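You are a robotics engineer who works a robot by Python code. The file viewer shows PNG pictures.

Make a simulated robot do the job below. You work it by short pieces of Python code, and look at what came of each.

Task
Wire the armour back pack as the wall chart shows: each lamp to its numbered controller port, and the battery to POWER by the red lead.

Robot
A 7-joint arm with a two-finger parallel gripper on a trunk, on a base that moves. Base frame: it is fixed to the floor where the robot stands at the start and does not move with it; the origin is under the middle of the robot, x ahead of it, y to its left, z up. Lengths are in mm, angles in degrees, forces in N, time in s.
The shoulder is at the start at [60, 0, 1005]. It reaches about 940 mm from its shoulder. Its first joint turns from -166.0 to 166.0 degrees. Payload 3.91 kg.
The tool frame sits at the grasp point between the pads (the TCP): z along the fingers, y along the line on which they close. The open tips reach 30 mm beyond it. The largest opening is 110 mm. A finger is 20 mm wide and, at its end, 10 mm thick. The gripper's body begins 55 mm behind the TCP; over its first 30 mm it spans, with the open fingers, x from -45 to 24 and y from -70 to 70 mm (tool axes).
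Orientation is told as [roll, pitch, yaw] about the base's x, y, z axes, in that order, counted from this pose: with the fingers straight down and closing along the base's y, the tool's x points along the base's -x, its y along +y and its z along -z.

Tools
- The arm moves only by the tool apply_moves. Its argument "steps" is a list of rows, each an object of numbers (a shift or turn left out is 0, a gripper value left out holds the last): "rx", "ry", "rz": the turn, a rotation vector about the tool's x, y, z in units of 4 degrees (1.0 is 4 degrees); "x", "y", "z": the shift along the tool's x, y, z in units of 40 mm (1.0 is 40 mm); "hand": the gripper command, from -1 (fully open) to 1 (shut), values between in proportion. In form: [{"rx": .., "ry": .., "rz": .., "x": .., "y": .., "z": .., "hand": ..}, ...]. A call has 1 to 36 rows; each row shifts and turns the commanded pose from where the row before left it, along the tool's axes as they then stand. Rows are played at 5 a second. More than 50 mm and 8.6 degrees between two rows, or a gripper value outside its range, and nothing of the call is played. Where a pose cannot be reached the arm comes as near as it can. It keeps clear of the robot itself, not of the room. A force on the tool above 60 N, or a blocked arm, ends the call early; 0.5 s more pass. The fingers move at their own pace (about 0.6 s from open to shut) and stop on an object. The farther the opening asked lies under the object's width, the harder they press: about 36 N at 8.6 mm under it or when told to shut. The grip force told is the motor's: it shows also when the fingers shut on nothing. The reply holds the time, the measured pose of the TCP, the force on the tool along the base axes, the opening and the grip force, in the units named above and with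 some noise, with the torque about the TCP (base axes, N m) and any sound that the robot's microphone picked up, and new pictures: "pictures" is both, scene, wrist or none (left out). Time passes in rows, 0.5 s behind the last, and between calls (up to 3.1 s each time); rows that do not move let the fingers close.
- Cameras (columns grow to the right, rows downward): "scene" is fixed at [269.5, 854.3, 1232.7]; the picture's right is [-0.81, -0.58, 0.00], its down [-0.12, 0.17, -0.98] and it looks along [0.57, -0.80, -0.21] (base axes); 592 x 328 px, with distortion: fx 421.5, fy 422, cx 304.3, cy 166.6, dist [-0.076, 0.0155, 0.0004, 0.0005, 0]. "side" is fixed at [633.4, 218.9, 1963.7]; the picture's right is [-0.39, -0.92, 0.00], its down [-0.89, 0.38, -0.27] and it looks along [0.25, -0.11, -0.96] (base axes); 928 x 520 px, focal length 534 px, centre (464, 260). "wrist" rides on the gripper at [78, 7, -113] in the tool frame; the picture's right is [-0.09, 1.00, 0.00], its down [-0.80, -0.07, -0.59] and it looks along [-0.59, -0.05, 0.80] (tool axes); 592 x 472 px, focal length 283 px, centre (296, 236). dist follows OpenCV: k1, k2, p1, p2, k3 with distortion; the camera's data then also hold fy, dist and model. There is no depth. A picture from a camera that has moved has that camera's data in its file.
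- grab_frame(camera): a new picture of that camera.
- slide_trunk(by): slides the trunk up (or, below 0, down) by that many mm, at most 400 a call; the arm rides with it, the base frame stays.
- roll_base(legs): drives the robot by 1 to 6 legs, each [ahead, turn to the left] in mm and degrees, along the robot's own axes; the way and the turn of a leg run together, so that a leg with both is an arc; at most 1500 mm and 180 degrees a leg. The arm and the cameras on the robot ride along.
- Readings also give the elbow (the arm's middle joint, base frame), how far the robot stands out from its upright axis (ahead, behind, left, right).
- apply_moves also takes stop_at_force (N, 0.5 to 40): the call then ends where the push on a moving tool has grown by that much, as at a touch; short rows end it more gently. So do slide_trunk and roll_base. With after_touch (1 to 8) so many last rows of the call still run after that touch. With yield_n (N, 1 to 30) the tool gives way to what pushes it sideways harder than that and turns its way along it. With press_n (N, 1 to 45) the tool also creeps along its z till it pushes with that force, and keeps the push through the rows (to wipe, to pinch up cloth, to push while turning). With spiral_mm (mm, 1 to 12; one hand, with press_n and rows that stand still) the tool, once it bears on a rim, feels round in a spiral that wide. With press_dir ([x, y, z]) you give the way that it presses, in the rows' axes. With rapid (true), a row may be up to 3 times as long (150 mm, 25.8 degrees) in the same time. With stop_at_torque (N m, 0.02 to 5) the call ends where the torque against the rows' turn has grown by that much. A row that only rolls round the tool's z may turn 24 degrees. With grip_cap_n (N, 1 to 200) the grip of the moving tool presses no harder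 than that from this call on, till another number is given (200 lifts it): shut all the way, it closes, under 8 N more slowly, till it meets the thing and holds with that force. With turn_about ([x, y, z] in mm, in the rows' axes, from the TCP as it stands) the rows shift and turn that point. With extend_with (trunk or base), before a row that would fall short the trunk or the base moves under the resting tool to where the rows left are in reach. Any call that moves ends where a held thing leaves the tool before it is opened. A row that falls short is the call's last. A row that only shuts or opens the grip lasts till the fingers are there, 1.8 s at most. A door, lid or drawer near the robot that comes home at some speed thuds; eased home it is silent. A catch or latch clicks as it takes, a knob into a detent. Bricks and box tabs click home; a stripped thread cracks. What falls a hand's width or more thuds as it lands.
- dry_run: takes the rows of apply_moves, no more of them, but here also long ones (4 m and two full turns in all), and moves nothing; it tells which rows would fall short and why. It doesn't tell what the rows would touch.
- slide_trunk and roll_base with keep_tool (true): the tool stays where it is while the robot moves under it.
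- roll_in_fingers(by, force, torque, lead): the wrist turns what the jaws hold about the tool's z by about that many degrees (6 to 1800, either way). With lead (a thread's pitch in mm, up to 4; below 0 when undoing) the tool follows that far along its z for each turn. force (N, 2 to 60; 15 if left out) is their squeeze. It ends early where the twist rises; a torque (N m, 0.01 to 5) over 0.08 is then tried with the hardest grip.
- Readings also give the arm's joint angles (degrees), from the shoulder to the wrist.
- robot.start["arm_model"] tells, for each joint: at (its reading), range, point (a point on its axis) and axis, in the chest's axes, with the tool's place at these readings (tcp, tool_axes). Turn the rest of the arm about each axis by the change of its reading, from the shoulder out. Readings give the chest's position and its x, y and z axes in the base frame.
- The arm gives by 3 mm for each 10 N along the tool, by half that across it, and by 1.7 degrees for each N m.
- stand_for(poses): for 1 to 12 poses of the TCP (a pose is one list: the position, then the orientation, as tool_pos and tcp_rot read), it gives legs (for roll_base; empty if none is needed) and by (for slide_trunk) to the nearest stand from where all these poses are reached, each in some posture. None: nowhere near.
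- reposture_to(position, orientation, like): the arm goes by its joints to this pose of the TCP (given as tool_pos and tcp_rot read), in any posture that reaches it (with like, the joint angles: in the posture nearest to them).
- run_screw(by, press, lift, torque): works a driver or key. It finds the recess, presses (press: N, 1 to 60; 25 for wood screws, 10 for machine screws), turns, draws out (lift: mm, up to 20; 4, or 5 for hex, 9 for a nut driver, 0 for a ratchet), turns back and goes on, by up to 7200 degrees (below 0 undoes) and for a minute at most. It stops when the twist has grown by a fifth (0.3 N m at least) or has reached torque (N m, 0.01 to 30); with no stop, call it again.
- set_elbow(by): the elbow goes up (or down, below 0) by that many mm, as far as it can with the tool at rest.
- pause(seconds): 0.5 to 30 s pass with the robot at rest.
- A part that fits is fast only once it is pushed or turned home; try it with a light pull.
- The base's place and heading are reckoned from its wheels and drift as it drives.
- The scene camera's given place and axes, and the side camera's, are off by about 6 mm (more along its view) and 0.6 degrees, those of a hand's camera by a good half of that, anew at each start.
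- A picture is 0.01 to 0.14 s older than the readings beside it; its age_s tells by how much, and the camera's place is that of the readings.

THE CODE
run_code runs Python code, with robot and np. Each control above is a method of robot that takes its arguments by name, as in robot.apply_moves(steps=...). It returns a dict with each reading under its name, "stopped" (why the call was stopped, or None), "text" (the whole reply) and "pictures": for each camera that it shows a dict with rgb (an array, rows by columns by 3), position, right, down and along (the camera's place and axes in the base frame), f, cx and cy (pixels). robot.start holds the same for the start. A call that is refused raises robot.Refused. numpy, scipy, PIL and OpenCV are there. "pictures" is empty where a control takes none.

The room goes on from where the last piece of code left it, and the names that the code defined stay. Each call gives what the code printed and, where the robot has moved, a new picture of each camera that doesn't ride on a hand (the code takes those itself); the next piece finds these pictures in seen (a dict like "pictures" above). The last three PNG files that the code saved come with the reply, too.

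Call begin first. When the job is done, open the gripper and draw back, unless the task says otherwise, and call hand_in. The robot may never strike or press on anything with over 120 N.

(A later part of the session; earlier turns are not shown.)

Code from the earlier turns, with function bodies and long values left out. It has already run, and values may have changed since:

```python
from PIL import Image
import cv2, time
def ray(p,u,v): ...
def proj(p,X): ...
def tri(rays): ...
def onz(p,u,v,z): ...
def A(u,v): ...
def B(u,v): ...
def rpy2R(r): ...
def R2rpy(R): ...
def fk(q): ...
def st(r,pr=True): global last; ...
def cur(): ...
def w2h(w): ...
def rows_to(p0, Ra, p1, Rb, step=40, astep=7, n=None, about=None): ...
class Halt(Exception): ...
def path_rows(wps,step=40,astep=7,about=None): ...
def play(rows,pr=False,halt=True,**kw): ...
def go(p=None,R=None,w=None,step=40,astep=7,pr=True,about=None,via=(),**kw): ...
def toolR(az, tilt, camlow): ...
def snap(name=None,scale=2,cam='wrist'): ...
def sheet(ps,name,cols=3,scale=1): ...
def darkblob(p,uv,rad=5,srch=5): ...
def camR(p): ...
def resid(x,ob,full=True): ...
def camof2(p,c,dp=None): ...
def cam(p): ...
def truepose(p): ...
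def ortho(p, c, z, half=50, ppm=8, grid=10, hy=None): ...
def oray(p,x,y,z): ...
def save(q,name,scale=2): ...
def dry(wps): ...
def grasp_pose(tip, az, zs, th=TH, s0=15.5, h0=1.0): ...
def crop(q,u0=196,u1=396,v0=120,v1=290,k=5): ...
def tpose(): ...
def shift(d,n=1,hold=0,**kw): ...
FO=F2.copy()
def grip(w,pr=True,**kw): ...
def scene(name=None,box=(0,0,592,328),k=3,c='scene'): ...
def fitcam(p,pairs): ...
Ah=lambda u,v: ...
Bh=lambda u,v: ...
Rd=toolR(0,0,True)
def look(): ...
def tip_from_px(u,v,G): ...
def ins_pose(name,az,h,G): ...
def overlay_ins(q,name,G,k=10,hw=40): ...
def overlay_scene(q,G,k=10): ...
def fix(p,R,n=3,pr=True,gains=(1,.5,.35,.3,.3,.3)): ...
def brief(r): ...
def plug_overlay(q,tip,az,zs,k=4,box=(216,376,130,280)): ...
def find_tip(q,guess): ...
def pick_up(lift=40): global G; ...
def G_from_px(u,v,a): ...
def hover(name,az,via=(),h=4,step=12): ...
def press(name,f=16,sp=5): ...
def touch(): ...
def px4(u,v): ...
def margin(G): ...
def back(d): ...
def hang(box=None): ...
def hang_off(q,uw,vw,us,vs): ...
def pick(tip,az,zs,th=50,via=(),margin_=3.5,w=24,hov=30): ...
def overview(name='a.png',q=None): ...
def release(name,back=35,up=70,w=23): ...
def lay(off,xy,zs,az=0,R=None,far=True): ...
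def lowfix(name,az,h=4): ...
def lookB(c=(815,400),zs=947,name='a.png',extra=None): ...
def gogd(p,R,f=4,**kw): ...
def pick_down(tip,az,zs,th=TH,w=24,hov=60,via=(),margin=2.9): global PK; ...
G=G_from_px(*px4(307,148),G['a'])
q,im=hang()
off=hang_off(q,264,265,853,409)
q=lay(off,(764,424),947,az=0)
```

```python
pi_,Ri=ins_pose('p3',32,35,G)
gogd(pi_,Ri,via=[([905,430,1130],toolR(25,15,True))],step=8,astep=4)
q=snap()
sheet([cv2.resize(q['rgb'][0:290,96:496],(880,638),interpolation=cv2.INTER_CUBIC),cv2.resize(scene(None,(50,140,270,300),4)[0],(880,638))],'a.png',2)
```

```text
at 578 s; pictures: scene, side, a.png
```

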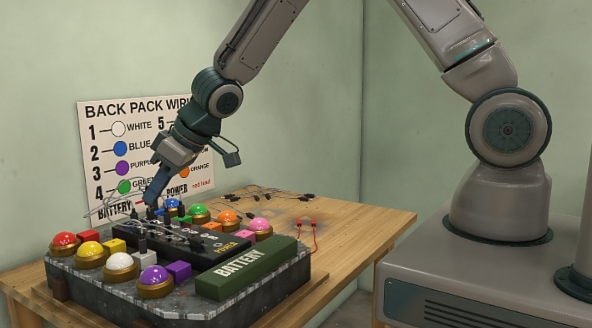

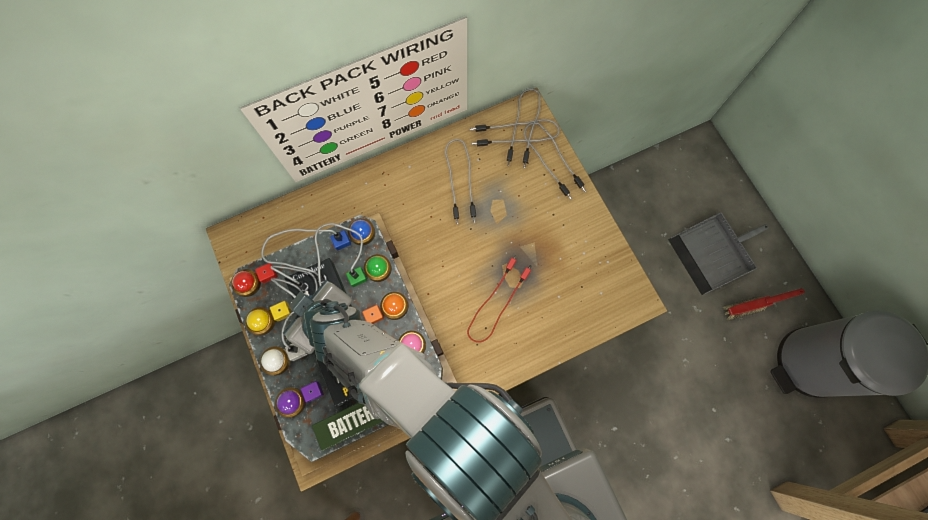

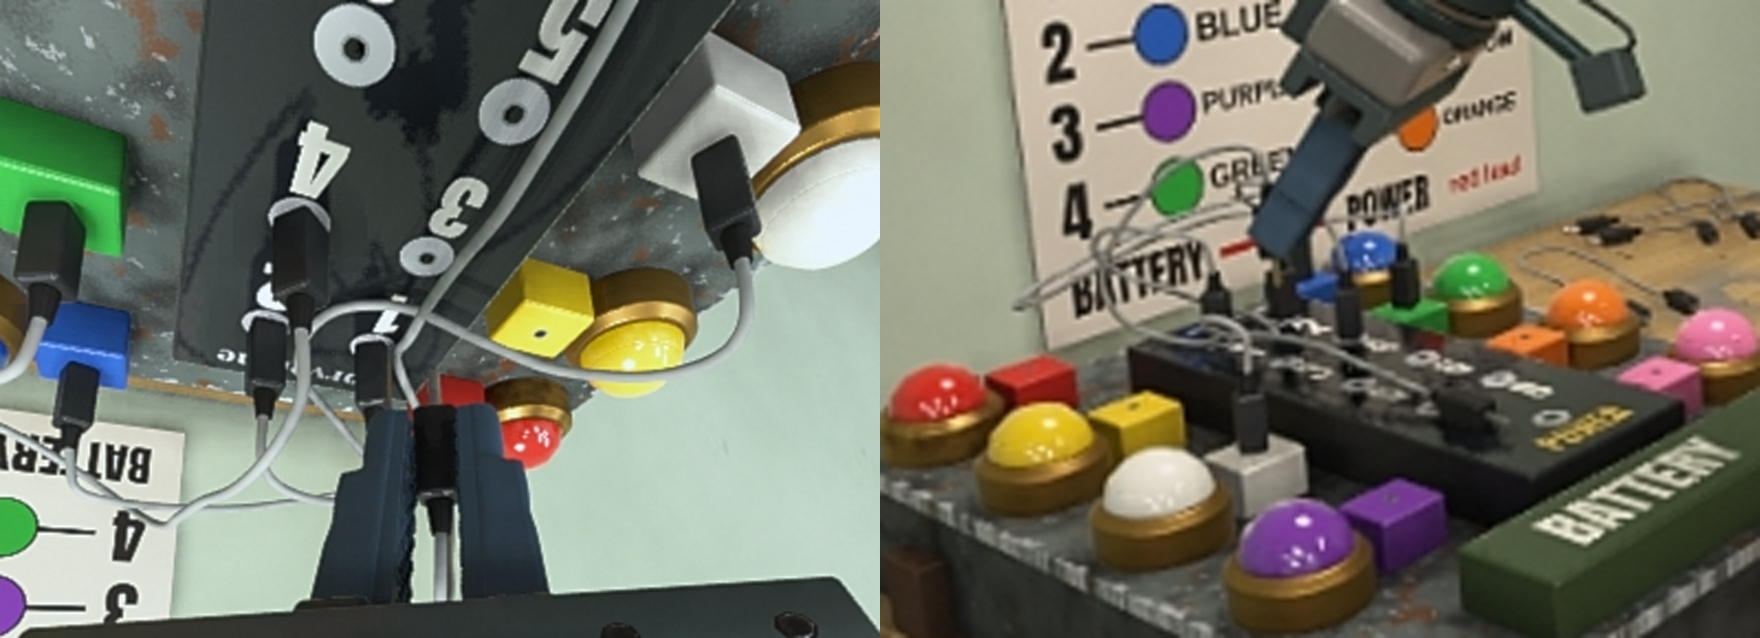

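```python
pi_,Ri=ins_pose('p3',32,5,G)
gogd(pi_+[-3,-5,0],Ri,step=5,via=[(pi_+[-3,-5,25],Ri)]);gogd(pi_+[-5,12,0],Ri,step=4)
q=lowfix('p3',32)
sheet([overlay_ins(q,'p3',G,5,60),cv2.resize(scene(None,(100,170,220,270),5)[0],(900,750))[:, 100:700]],'a.png',2)
```

```text
fix err [ 0.5  -0.32  0.84] 0.33 q [-23.3, 34.1, -2.2, 114.7, -54.8, -8.0, 47.5]
 tip-hole [ 0.7  -0.21  4.94]
at 585 s; pictures: scene, side, a.png
```

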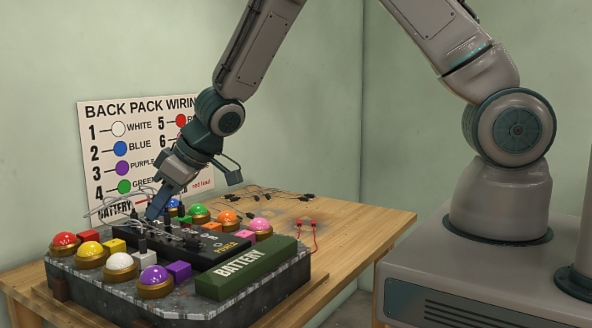

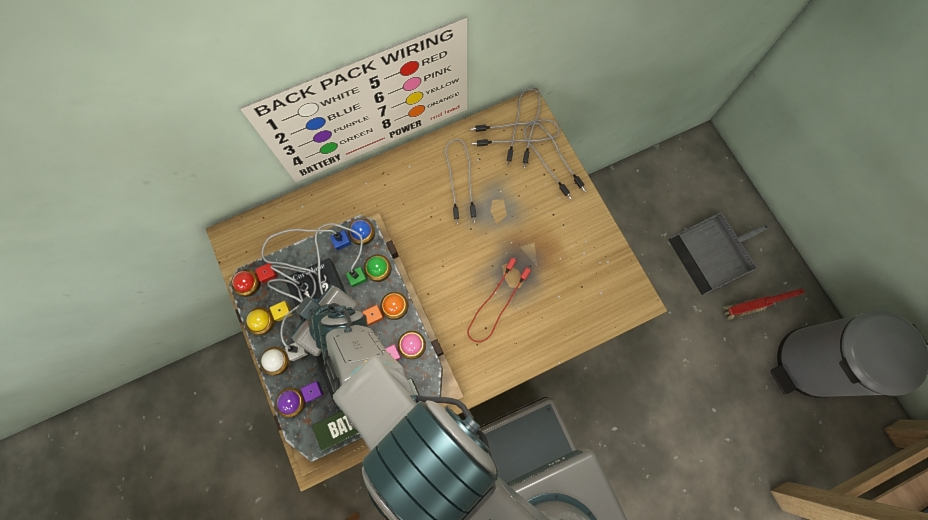

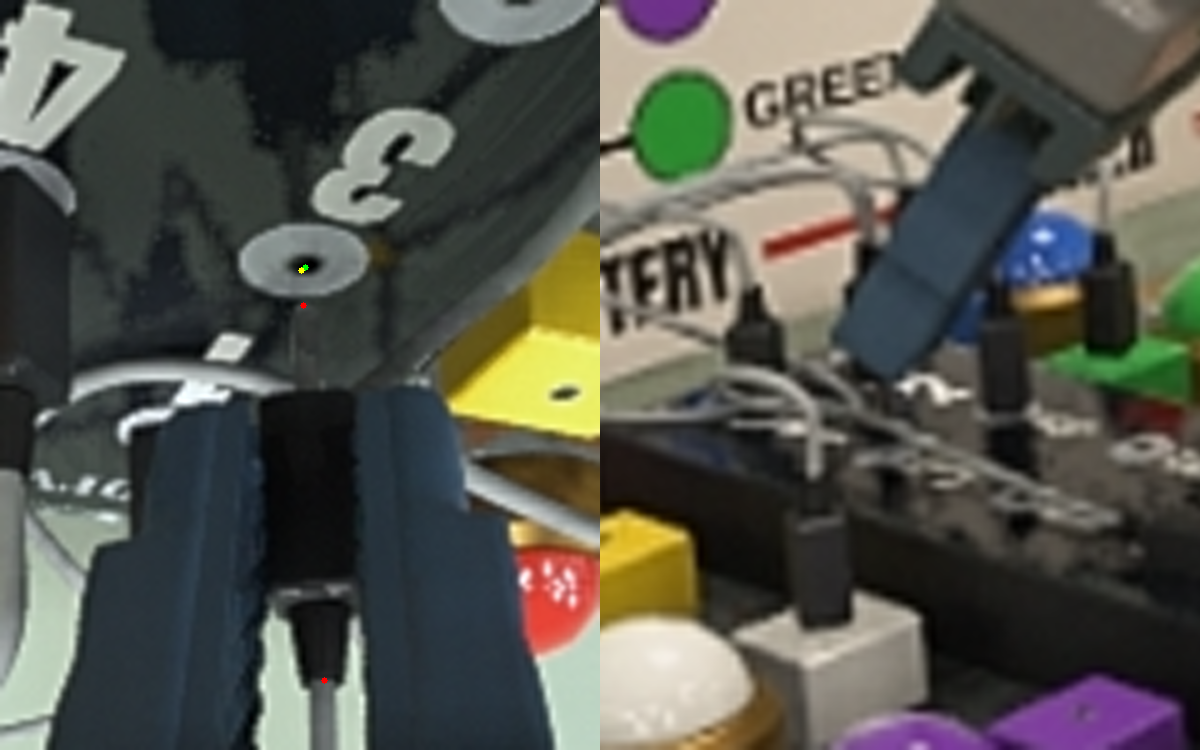

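```python
r=press('p3')
if 'snap' in r['text']:
    q=release('p3',up=70);Image.fromarray(crop(q,196,396,90,250,3)).save('b.png')
    lookB((790,420))
```

```text
t 589.2 pos [899.8, 413.6, 976.8] rot [0.0, -38.2, 31.8] F [-1.0, -1.2, 3.7] w 10.8 g 35.8 q [-31.3, 37.3, -12.0, 116.1, -45.7, -16.0, 41.9] STOP stopped in row 10: it sank and bears again, or is held from two sides; the commanded pose is now the measured one
['force: [-1.0, -1.2, 3.7]', 'mean force: [-0.11, -0.2, 5.52]', 'torque: [-0.07, 0.03, -0.01]', 'gripper_width: 10.8', 'grip_force: 35.8', 'the tool went since the first touch: [-1.1, -0.6, -9.8]', 'heard: snap', 'stopped in row 10: it sank and bears again, or is held from two sides; the commanded pose is now the measured one']
 tip-hole [  0.69  -0.29 -14.58]
 pull [-1.2, -0.9, 3.8] [-2.7, -2.0, -6.9] [  0.4   0.6 -14.2] []
at 607 s; pictures: scene, side, b.png, a.png
```

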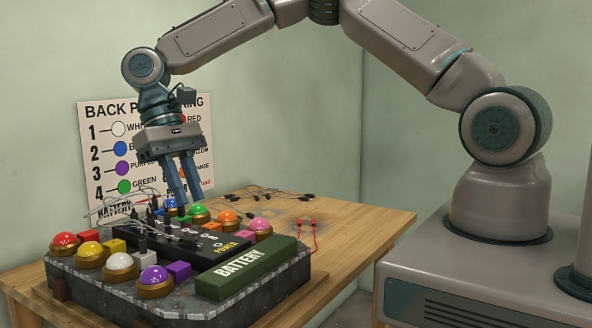

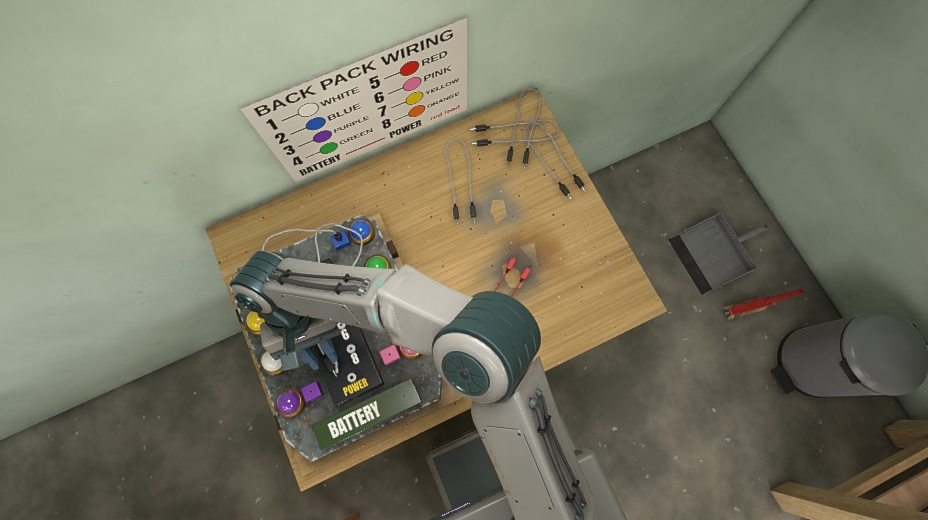

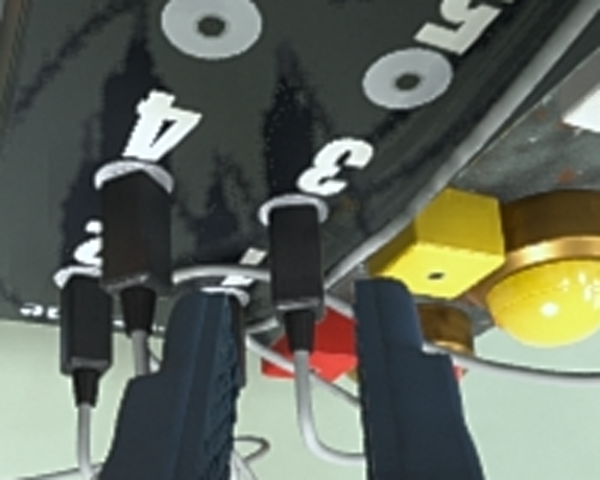

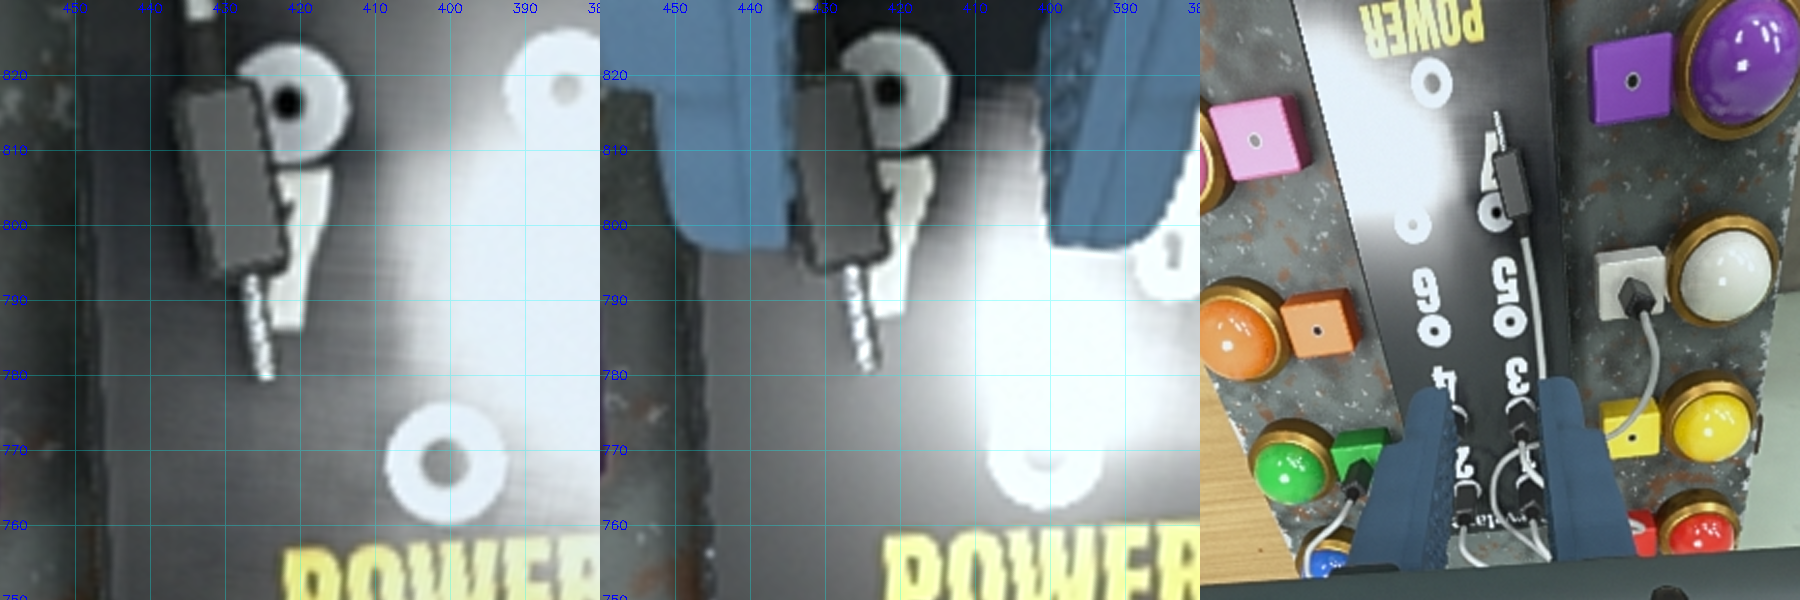

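```python
im=pick((779.8,424.3),190.3,947,th=47,hov=60)
Image.fromarray(im).save('a.png')
```

```text
fix err [-0.59 -0.78 -0.65] 0.33 q [-3.2, 69.5, 45.2, 63.8, -19.5, 102.1, 35.6]
t 616.5 pos [823.5, 430.9, 972.8] rot [-0.1, 46.7, 10.0] F [0.0, -0.6, 1.0] w 24.0 g 0.0 q [-2.9, 71.2, 46.2, 63.4, -21.1, 101.5, 36.0] STOP stopped in row 12: the force on the tool changed by as much as was asked; the commanded pose now lies on the row's line, as far along as the tool got
 touch True corner h -0.5 d [-0.88 -0.84 -0.45]
at 617 s; pictures: scene, side, a.png
```

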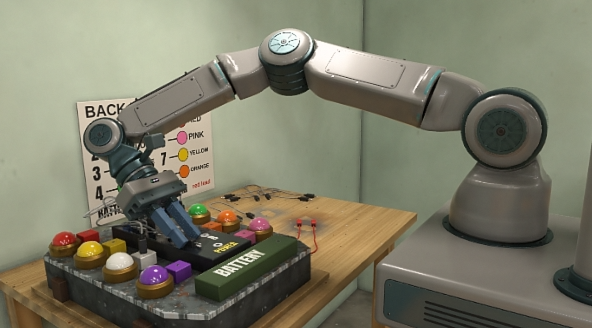

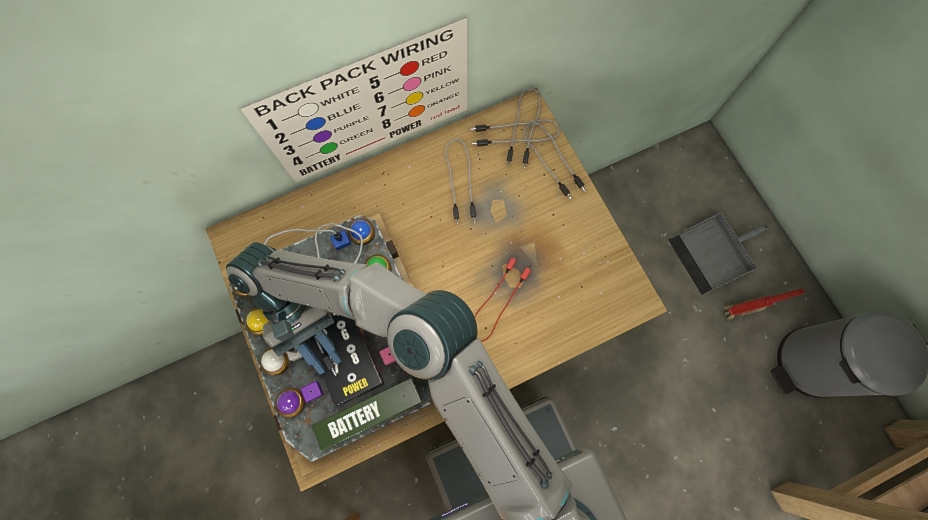

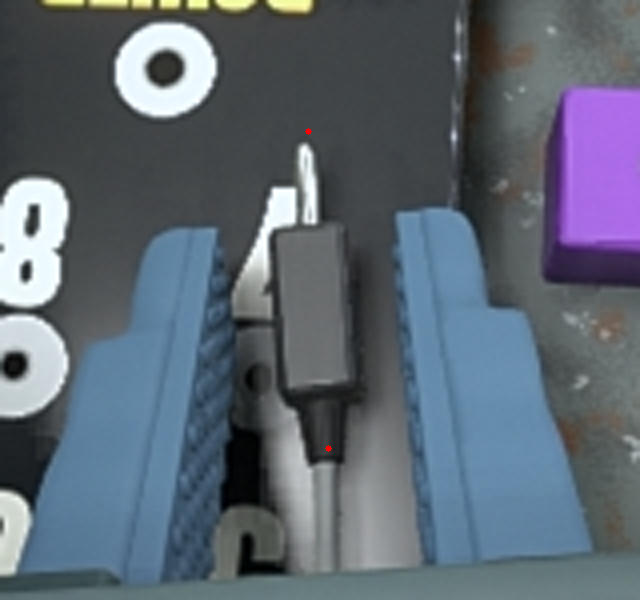

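```python
print(margin(G_from_px(*px4(305,143),PK['a'])))
im=back(2.0)
ims=pick_up(40);sheet([im,ims[1]],'a.png',2)
```

```text
1.196958189643233
t 619.4 pos [827.4, 430.6, 974.3] rot [-0.1, 46.7, 10.0] F [0.6, -0.1, 2.4] w 23.6 g 0.1 q [-3.1, 71.3, 45.9, 62.8, -21.0, 101.8, 35.7] STOP stopped in row 5: the force on the tool changed by as much as was asked; the commanded pose now lies on the row's line, as far along as the tool got
 touch True corner h -2.03 d [ 1.47 -1.55 -1.99]
t 620.4 pos [825.4, 430.5, 973.6] rot [-0.1, 46.7, 10.0] F [0.3, 0.3, 1.7] w 10.6 g 35.9 q [-3.2, 71.3, 45.9, 62.8, -21.0, 101.8, 35.8]  
{'tip': array([17.13,  1.1 , 46.89]), 'a': array([0.68, 0.  , 0.73])} [291.58 158.05] w 10.6
at 622 s; pictures: scene, side, a.png
```

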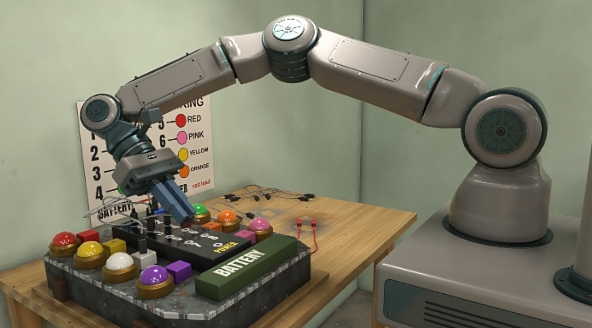

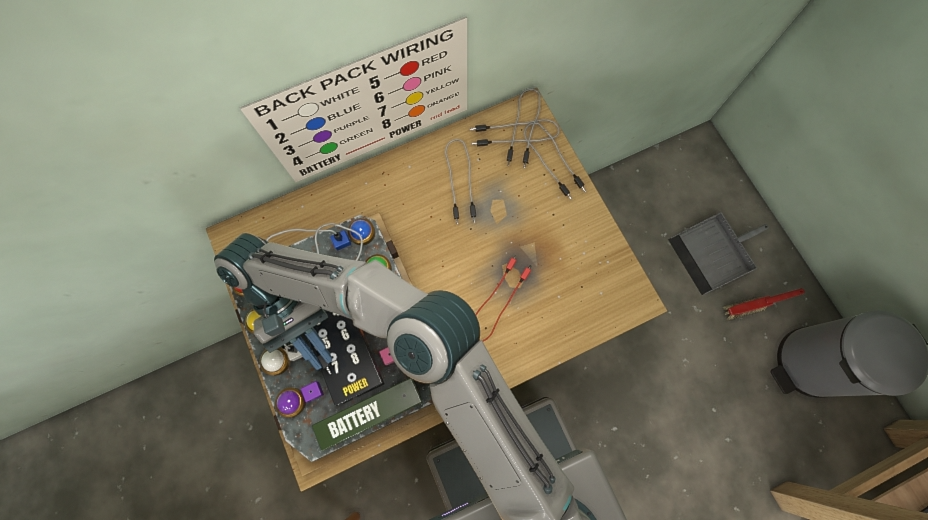

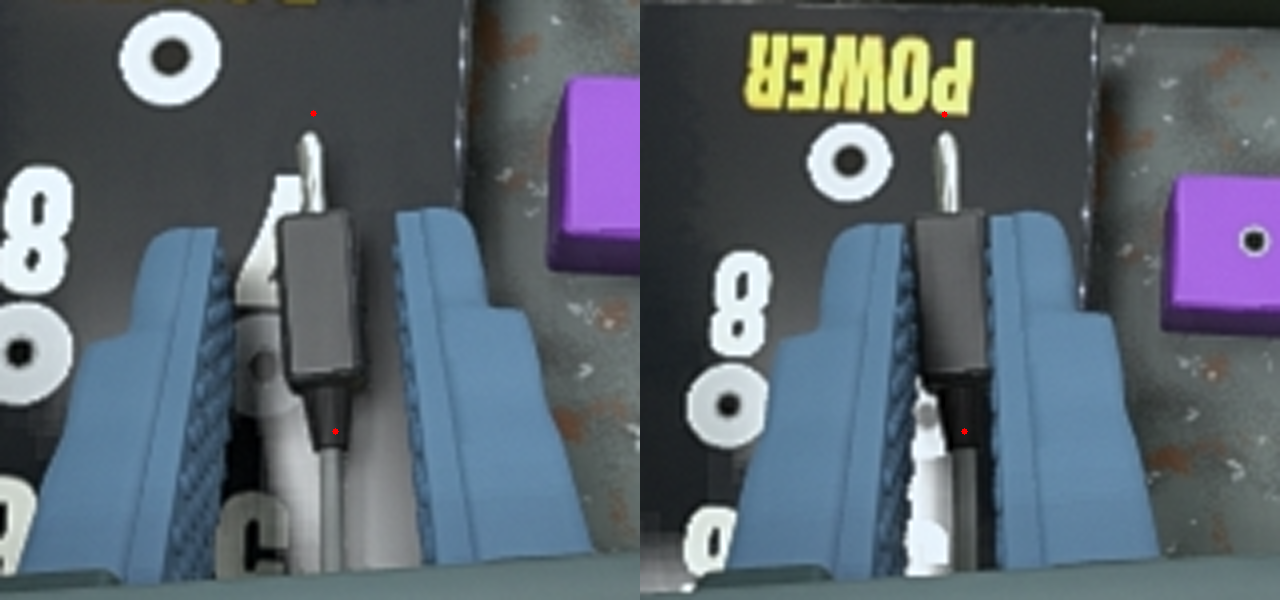

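```python
G=G_from_px(*px4(305,131),G['a']);print(margin(G))
gogd([830,520,1130],toolR(30,0,True),via=[([820,450,1080],toolR(190,35,False))],step=10,astep=4)
q=hover('purple',75,via=[([810,550,1080],toolR(70,25,True))],step=8)
```

```text
3.1649929014592857
 fix err [-0.13 -0.47 -0.23] 0.26 q [17.8, 42.0, 46.7, 128.2, -61.1, -8.4, 2.4]
 tip-hole [-0.23 -0.35  3.82]
at 639 s; pictures: scene, side, a.png
```

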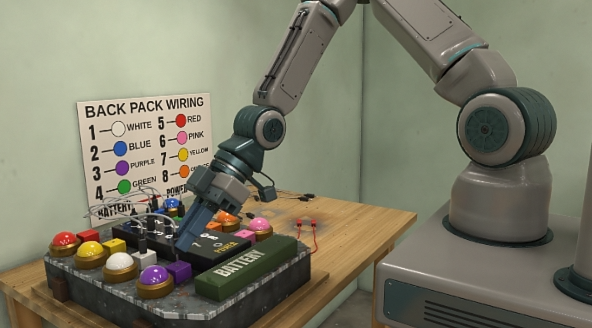

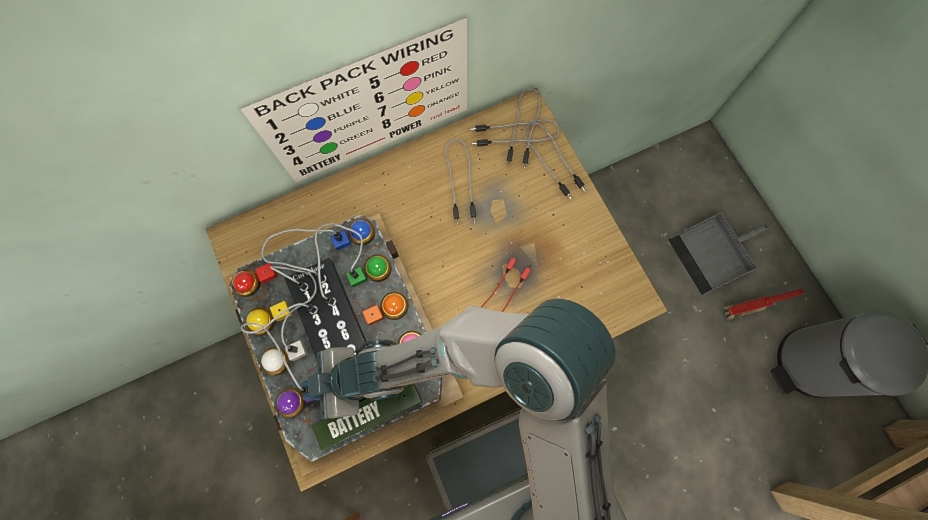

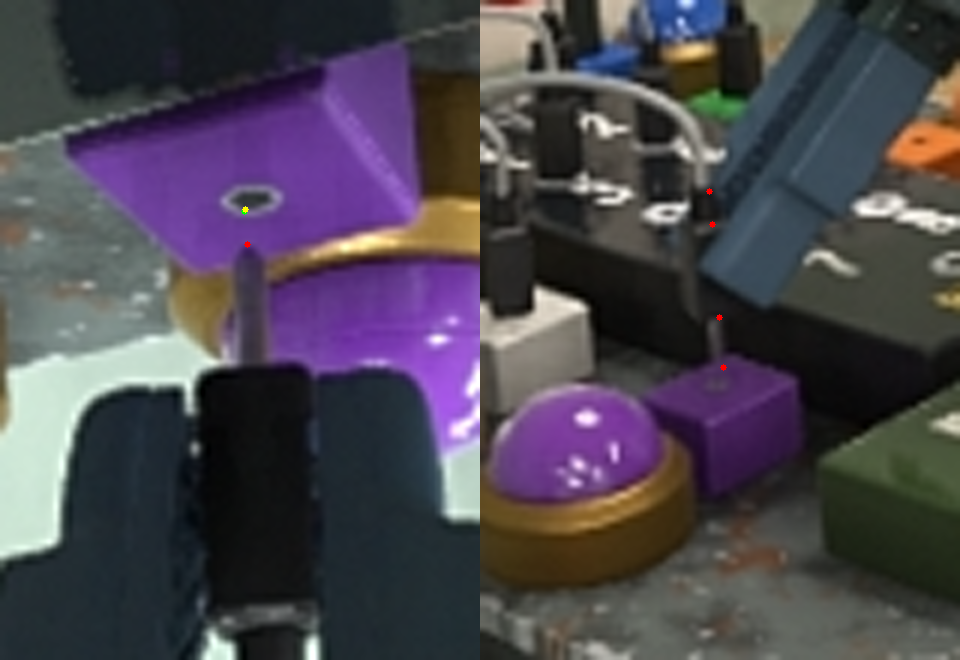

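```python
r=press('purple')
if 'snap' in r['text']:
    q=release('purple',up=90);Image.fromarray(crop(q,196,396,90,250,3)).save('b.png')
    gogd([890,420,1190],Rd,w=110);overview('c.png')
    go([1000,0,1150],toolR(0,10,True));go([1085,-60,1050],toolR(-15,22,True));qf=snap('a.png')
```

```text
t 643.6 pos [768.9, 456.4, 967.8] rot [0.1, -46.2, 75.2] F [-0.8, -1.2, 1.4] w 10.6 g 36.3 q [13.2, 43.3, 39.2, 128.9, -57.6, -16.7, -2.7] STOP stopped in row 10: it sank and bears again, or is held from two sides; the commanded pose is now the measured one
['force: [-0.8, -1.2, 1.4]', 'mean force: [-0.52, -0.26, 5.29]', 'torque: [-0.13, 0.03, 0.0]', 'gripper_width: 10.6', 'grip_force: 36.3', 'the tool went since the first touch: [-0.6, -1.6, -9.9]', 'heard: snap', 'stopped in row 10: it sank and bears again, or is held from two sides; the commanded pose is now the measured one']
 tip-hole [  0.43   1.31 -15.96]
 pull [-2.0, -2.2, 0.9] [-2.4, -2.3, -3.9] [  0.    1.3 -15.1] []
t 664.4 pos [1001.9, -1.7, 1150.1] rot [0.2, -10.3, 0.0] F [-0.4, 0.1, -0.6] w 109.4 g 0.0 q [47.0, 51.4, 59.4, 68.3, -44.2, 71.9, 8.4]  
t 665.7 pos [1083.2, -57.6, 1050.3] rot [-0.2, -21.9, -14.7] F [-0.2, -0.5, -0.7] w 109.4 g 0.0 q [40.8, 62.9, 50.0, 58.4, -52.9, 55.0, 20.9]  
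  off by 3.0 mm 0.3 deg
at 666 s; pictures: scene, side, b.png, c.png, a.png
```

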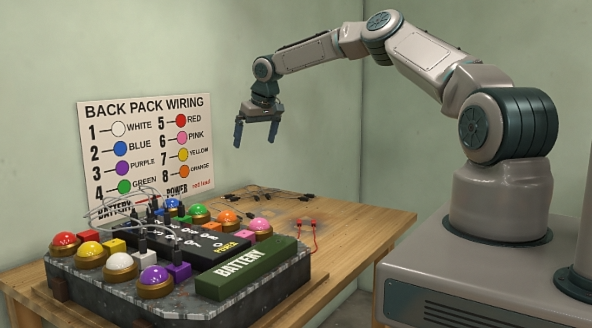

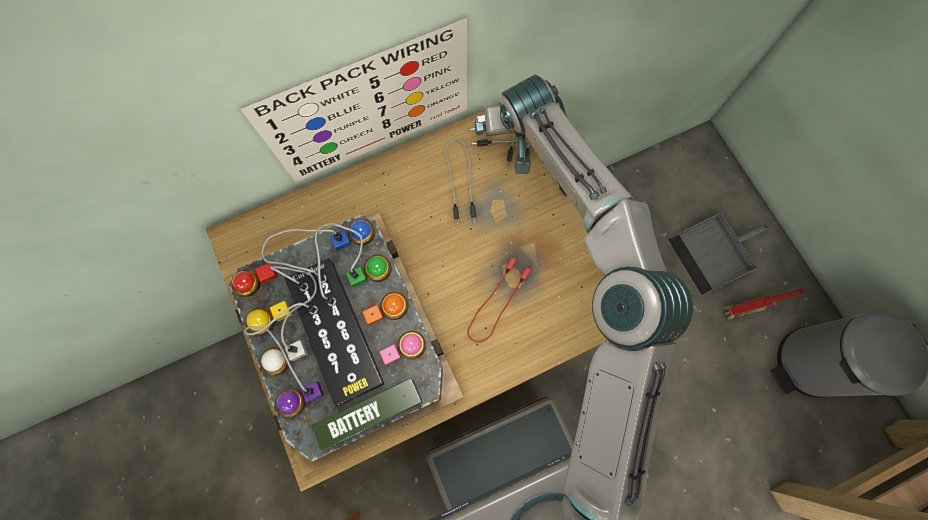

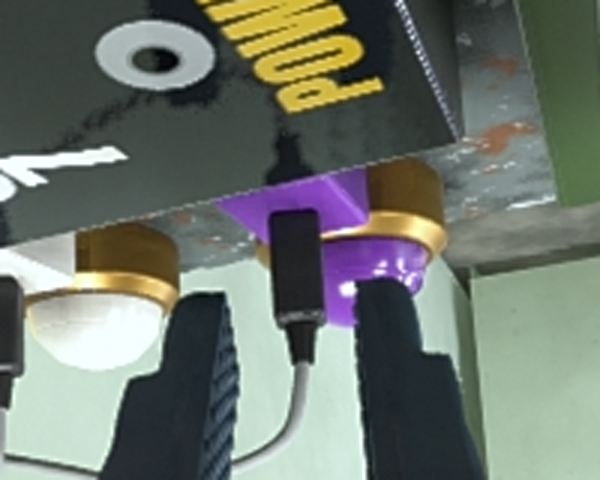

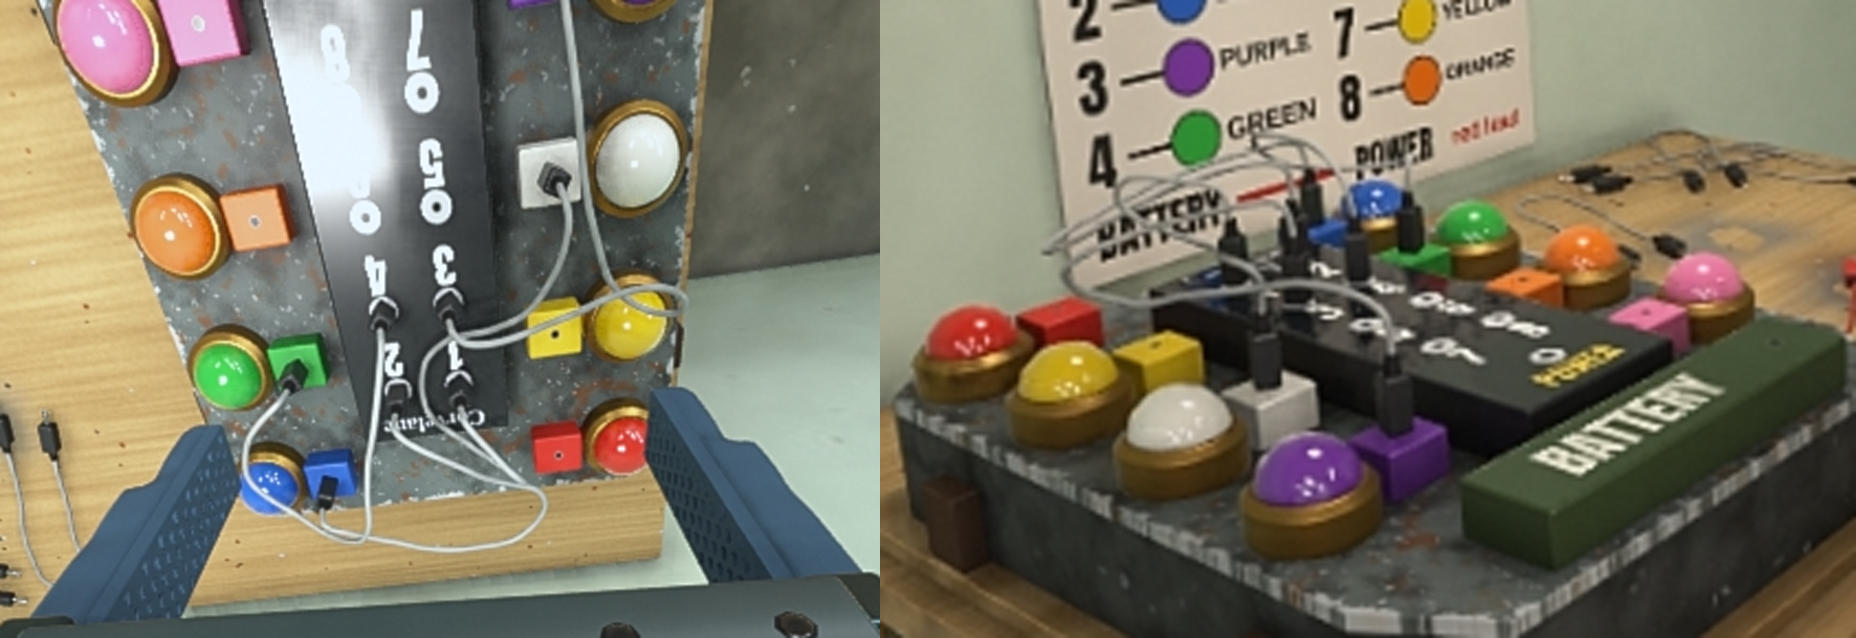

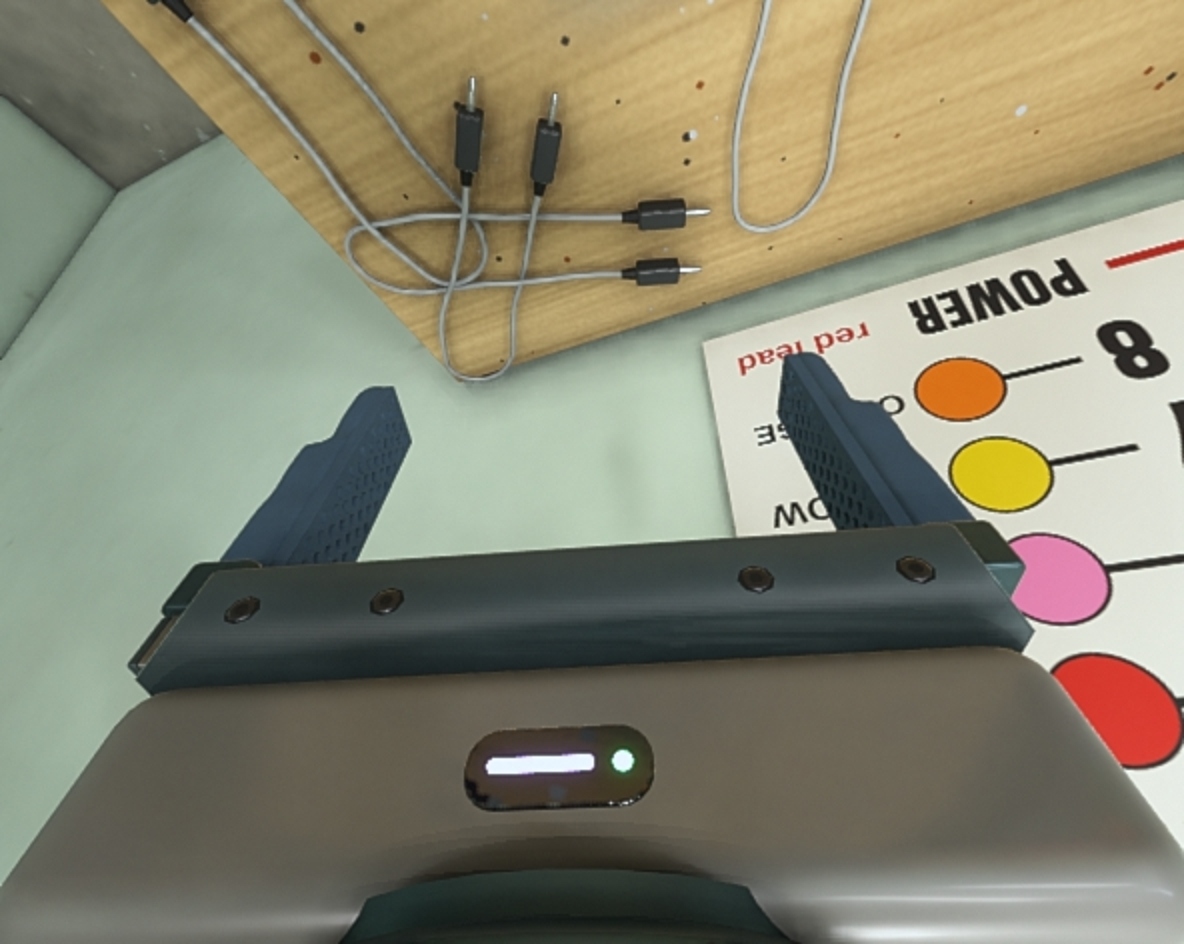

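```python
go([1000,-60,1030],toolR(-10,0,True));qg=snap()
sheet([ortho(qf,(1140,-110),843,130,3.4,20,130),ortho(qg,(1030,-40),846,130,3.4,20,160)[:, 102:986]*0+ortho(qg,(1030,-110),846,130,3.4,20,130)],'a.png',2)
go([1040,72,960],toolR(-15,0,True));qh=snap()
Image.fromarray(ortho(qh,(1020,65),846,40,8)).save('b.png')
```

```text
t 667.2 pos [999.8, -61.1, 1029.7] rot [0.2, 0.1, -10.2] F [0.0, -0.5, -0.4] w 109.4 g 0.1 q [43.7, 63.9, 52.0, 58.9, -46.6, 75.8, 11.6]  
t 668.8 pos [1040.2, 70.8, 956.5] rot [-0.1, 0.2, -14.6] F [-0.5, 0.4, 0.2] w 109.4 g 0.0 q [30.3, 69.1, 47.9, 58.6, -47.7, 69.8, 27.9]  
  off by 3.7 mm 0.5 deg
at 669 s; pictures: scene, side, a.png, b.png
```

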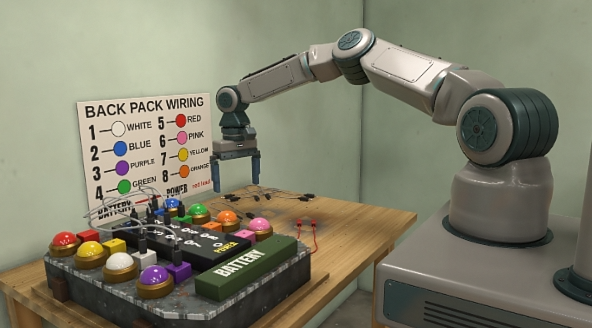

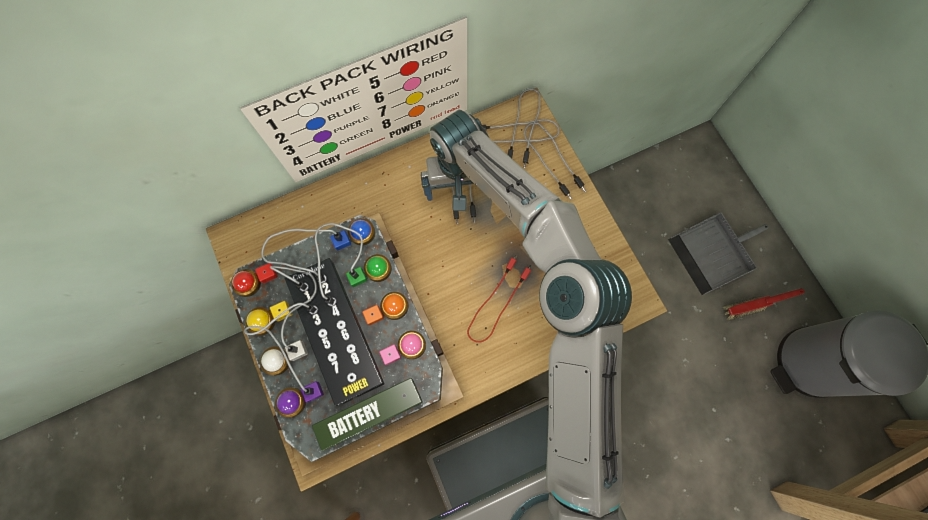

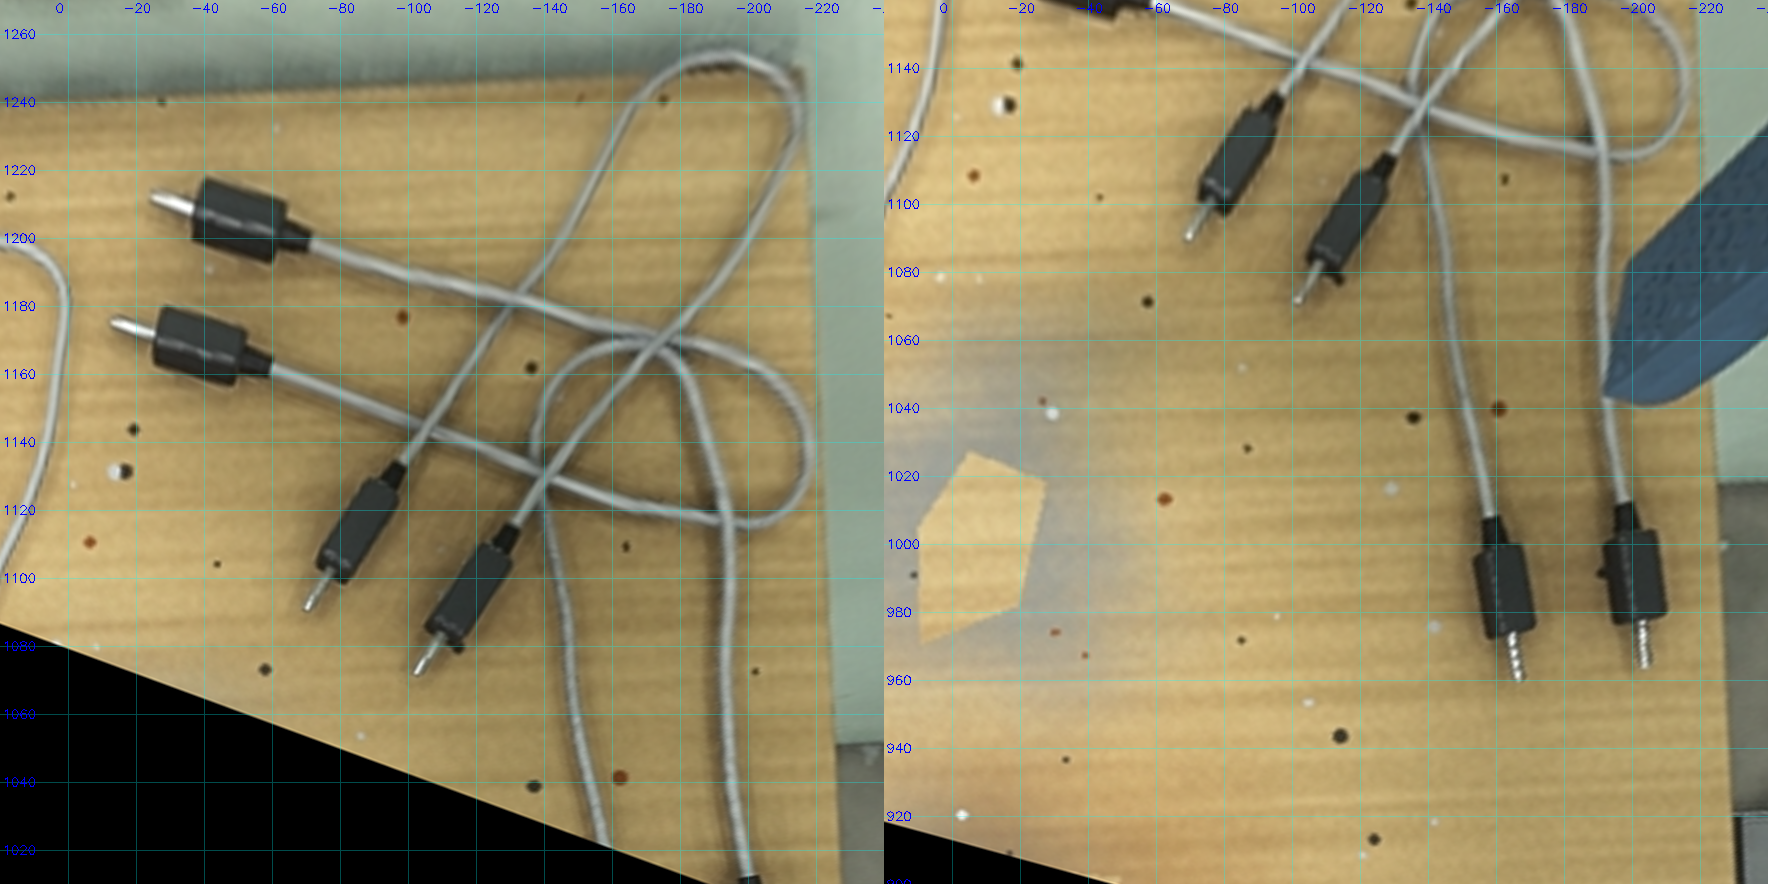

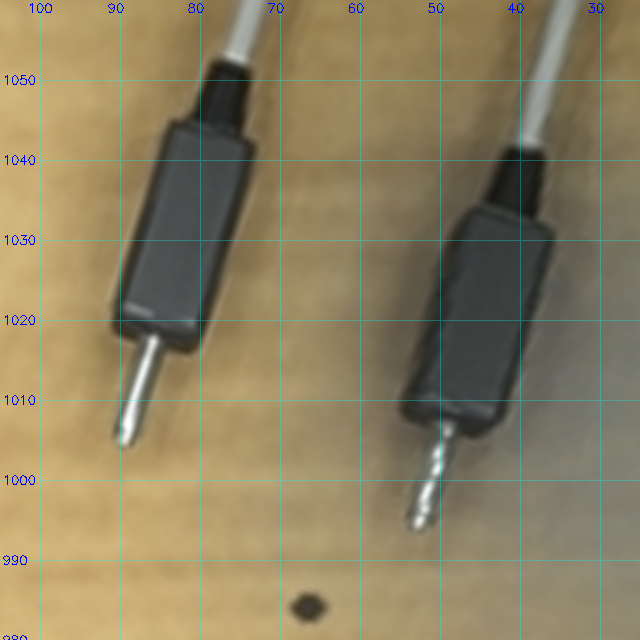

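```python
def top_pose(tip,az,zs,th=0,h0=0,s=27):
    # th<0: the hand leans over the pin (toward the robot)
    a=np.array([np.cos(np.radians(az)),np.sin(np.radians(az)),0])
    R=toolR(az,th,False) if th>=0 else toolR(az+180,-th,True)
    c=np.array([tip[0],tip[1],zs+h0+10*np.sin(np.radians(abs(th)))])-a*s
    return c-R@(np.array([0,0,30.])+FO),R
def top_pick(tip,az,zs,th=0,w=24,hov=50):
    pg,Rg=top_pose(tip,az,zs,th)
    rows,_,_=path_rows([(pg+[0,0,hov],Rg),(pg,Rg)],step=150,astep=25);d=robot.dry_run(steps=rows)
    if 'every row is in reach' not in d['text']: raise Halt(d['text'])
    go(pg+[0,0,hov],Rg,w=w,step=25,astep=5,pr=False);go(pg+[0,0,17],Rg,step=10,pr=False);fix(pg+[0,0,17],Rg,n=2)
    r=shift((0,0,-22),n=12,stop_at_force=3,halt=False);q=snap();print(' d',(truepose(q)[0]-pg).round(1))
    im=plug_overlay(q,tip,az,zs,box=(216,376,110,260));grip(0);return im
def top_place(tip,az,zs,th=0,via=(),hov=25,w=24):
    pg,Rg=top_pose(tip,az,zs,th)
    go(pg+[0,0,hov],Rg,via=via,step=12,astep=4,pr=False);go(pg+[0,0,6],Rg,step=8,pr=False)
    shift((0,0,-11),n=8,stop_at_force=3,halt=False);grip(w)
    go(cur()[0]+[0,0,70],None,step=12,pr=False);return snap()
im=top_pick((1004.3,89.7),164,840)
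go(cur()[0]+[0,0,25],None,step=10,pr=False)
q=top_place((925,165),105,840)
sheet([im,cv2.resize(ortho(q,(930,140),846,40,8),(640,600))],'a.png',2)
```

```text
off by 3.3 mm 0.2 deg
 fix err [0.43 0.52 0.06] 0.34 q [30.5, 73.6, 46.1, 62.9, -51.1, 62.2, 32.8]
t 676.3 pos [1030.3, 82.1, 869.1] rot [0.2, 0.0, -15.9] F [-1.8, 0.5, 0.7] w 24.6 g 0.1 q [29.9, 75.0, 45.2, 62.0, -51.3, 61.2, 32.6] STOP stopped in row 11: the force on the tool changed by as much as was asked; the commanded pose now lies on the row's line, as far along as the tool got
 d [0.3 0.3 0.9]
t 677.3 pos [1029.1, 81.4, 870.0] rot [0.2, -0.1, -16.0] F [-1.1, -0.3, -0.3] w 10.7 g 36.5 q [29.9, 75.1, 45.2, 61.9, -51.2, 61.2, 32.5]  
t 684.3 pos [932.0, 142.2, 869.4] rot [0.0, 0.1, -75.1] F [-0.5, 0.1, 0.9] w 10.7 g 35.6 q [26.4, 59.3, 32.5, 91.8, -43.3, 42.2, 102.8] STOP stopped in row 5: the force on the tool changed by as much as was asked; the commanded pose now lies on the row's line, as far along as the tool got
t 685.0 pos [932.1, 142.3, 869.4] rot [0.0, 0.1, -75.1] F [-0.4, 0.2, 1.0] w 24.2 g 1.5 q [26.3, 59.3, 32.4, 91.8, -43.3, 42.2, 102.8]
at 687 s; pictures: scene, side, a.png
```

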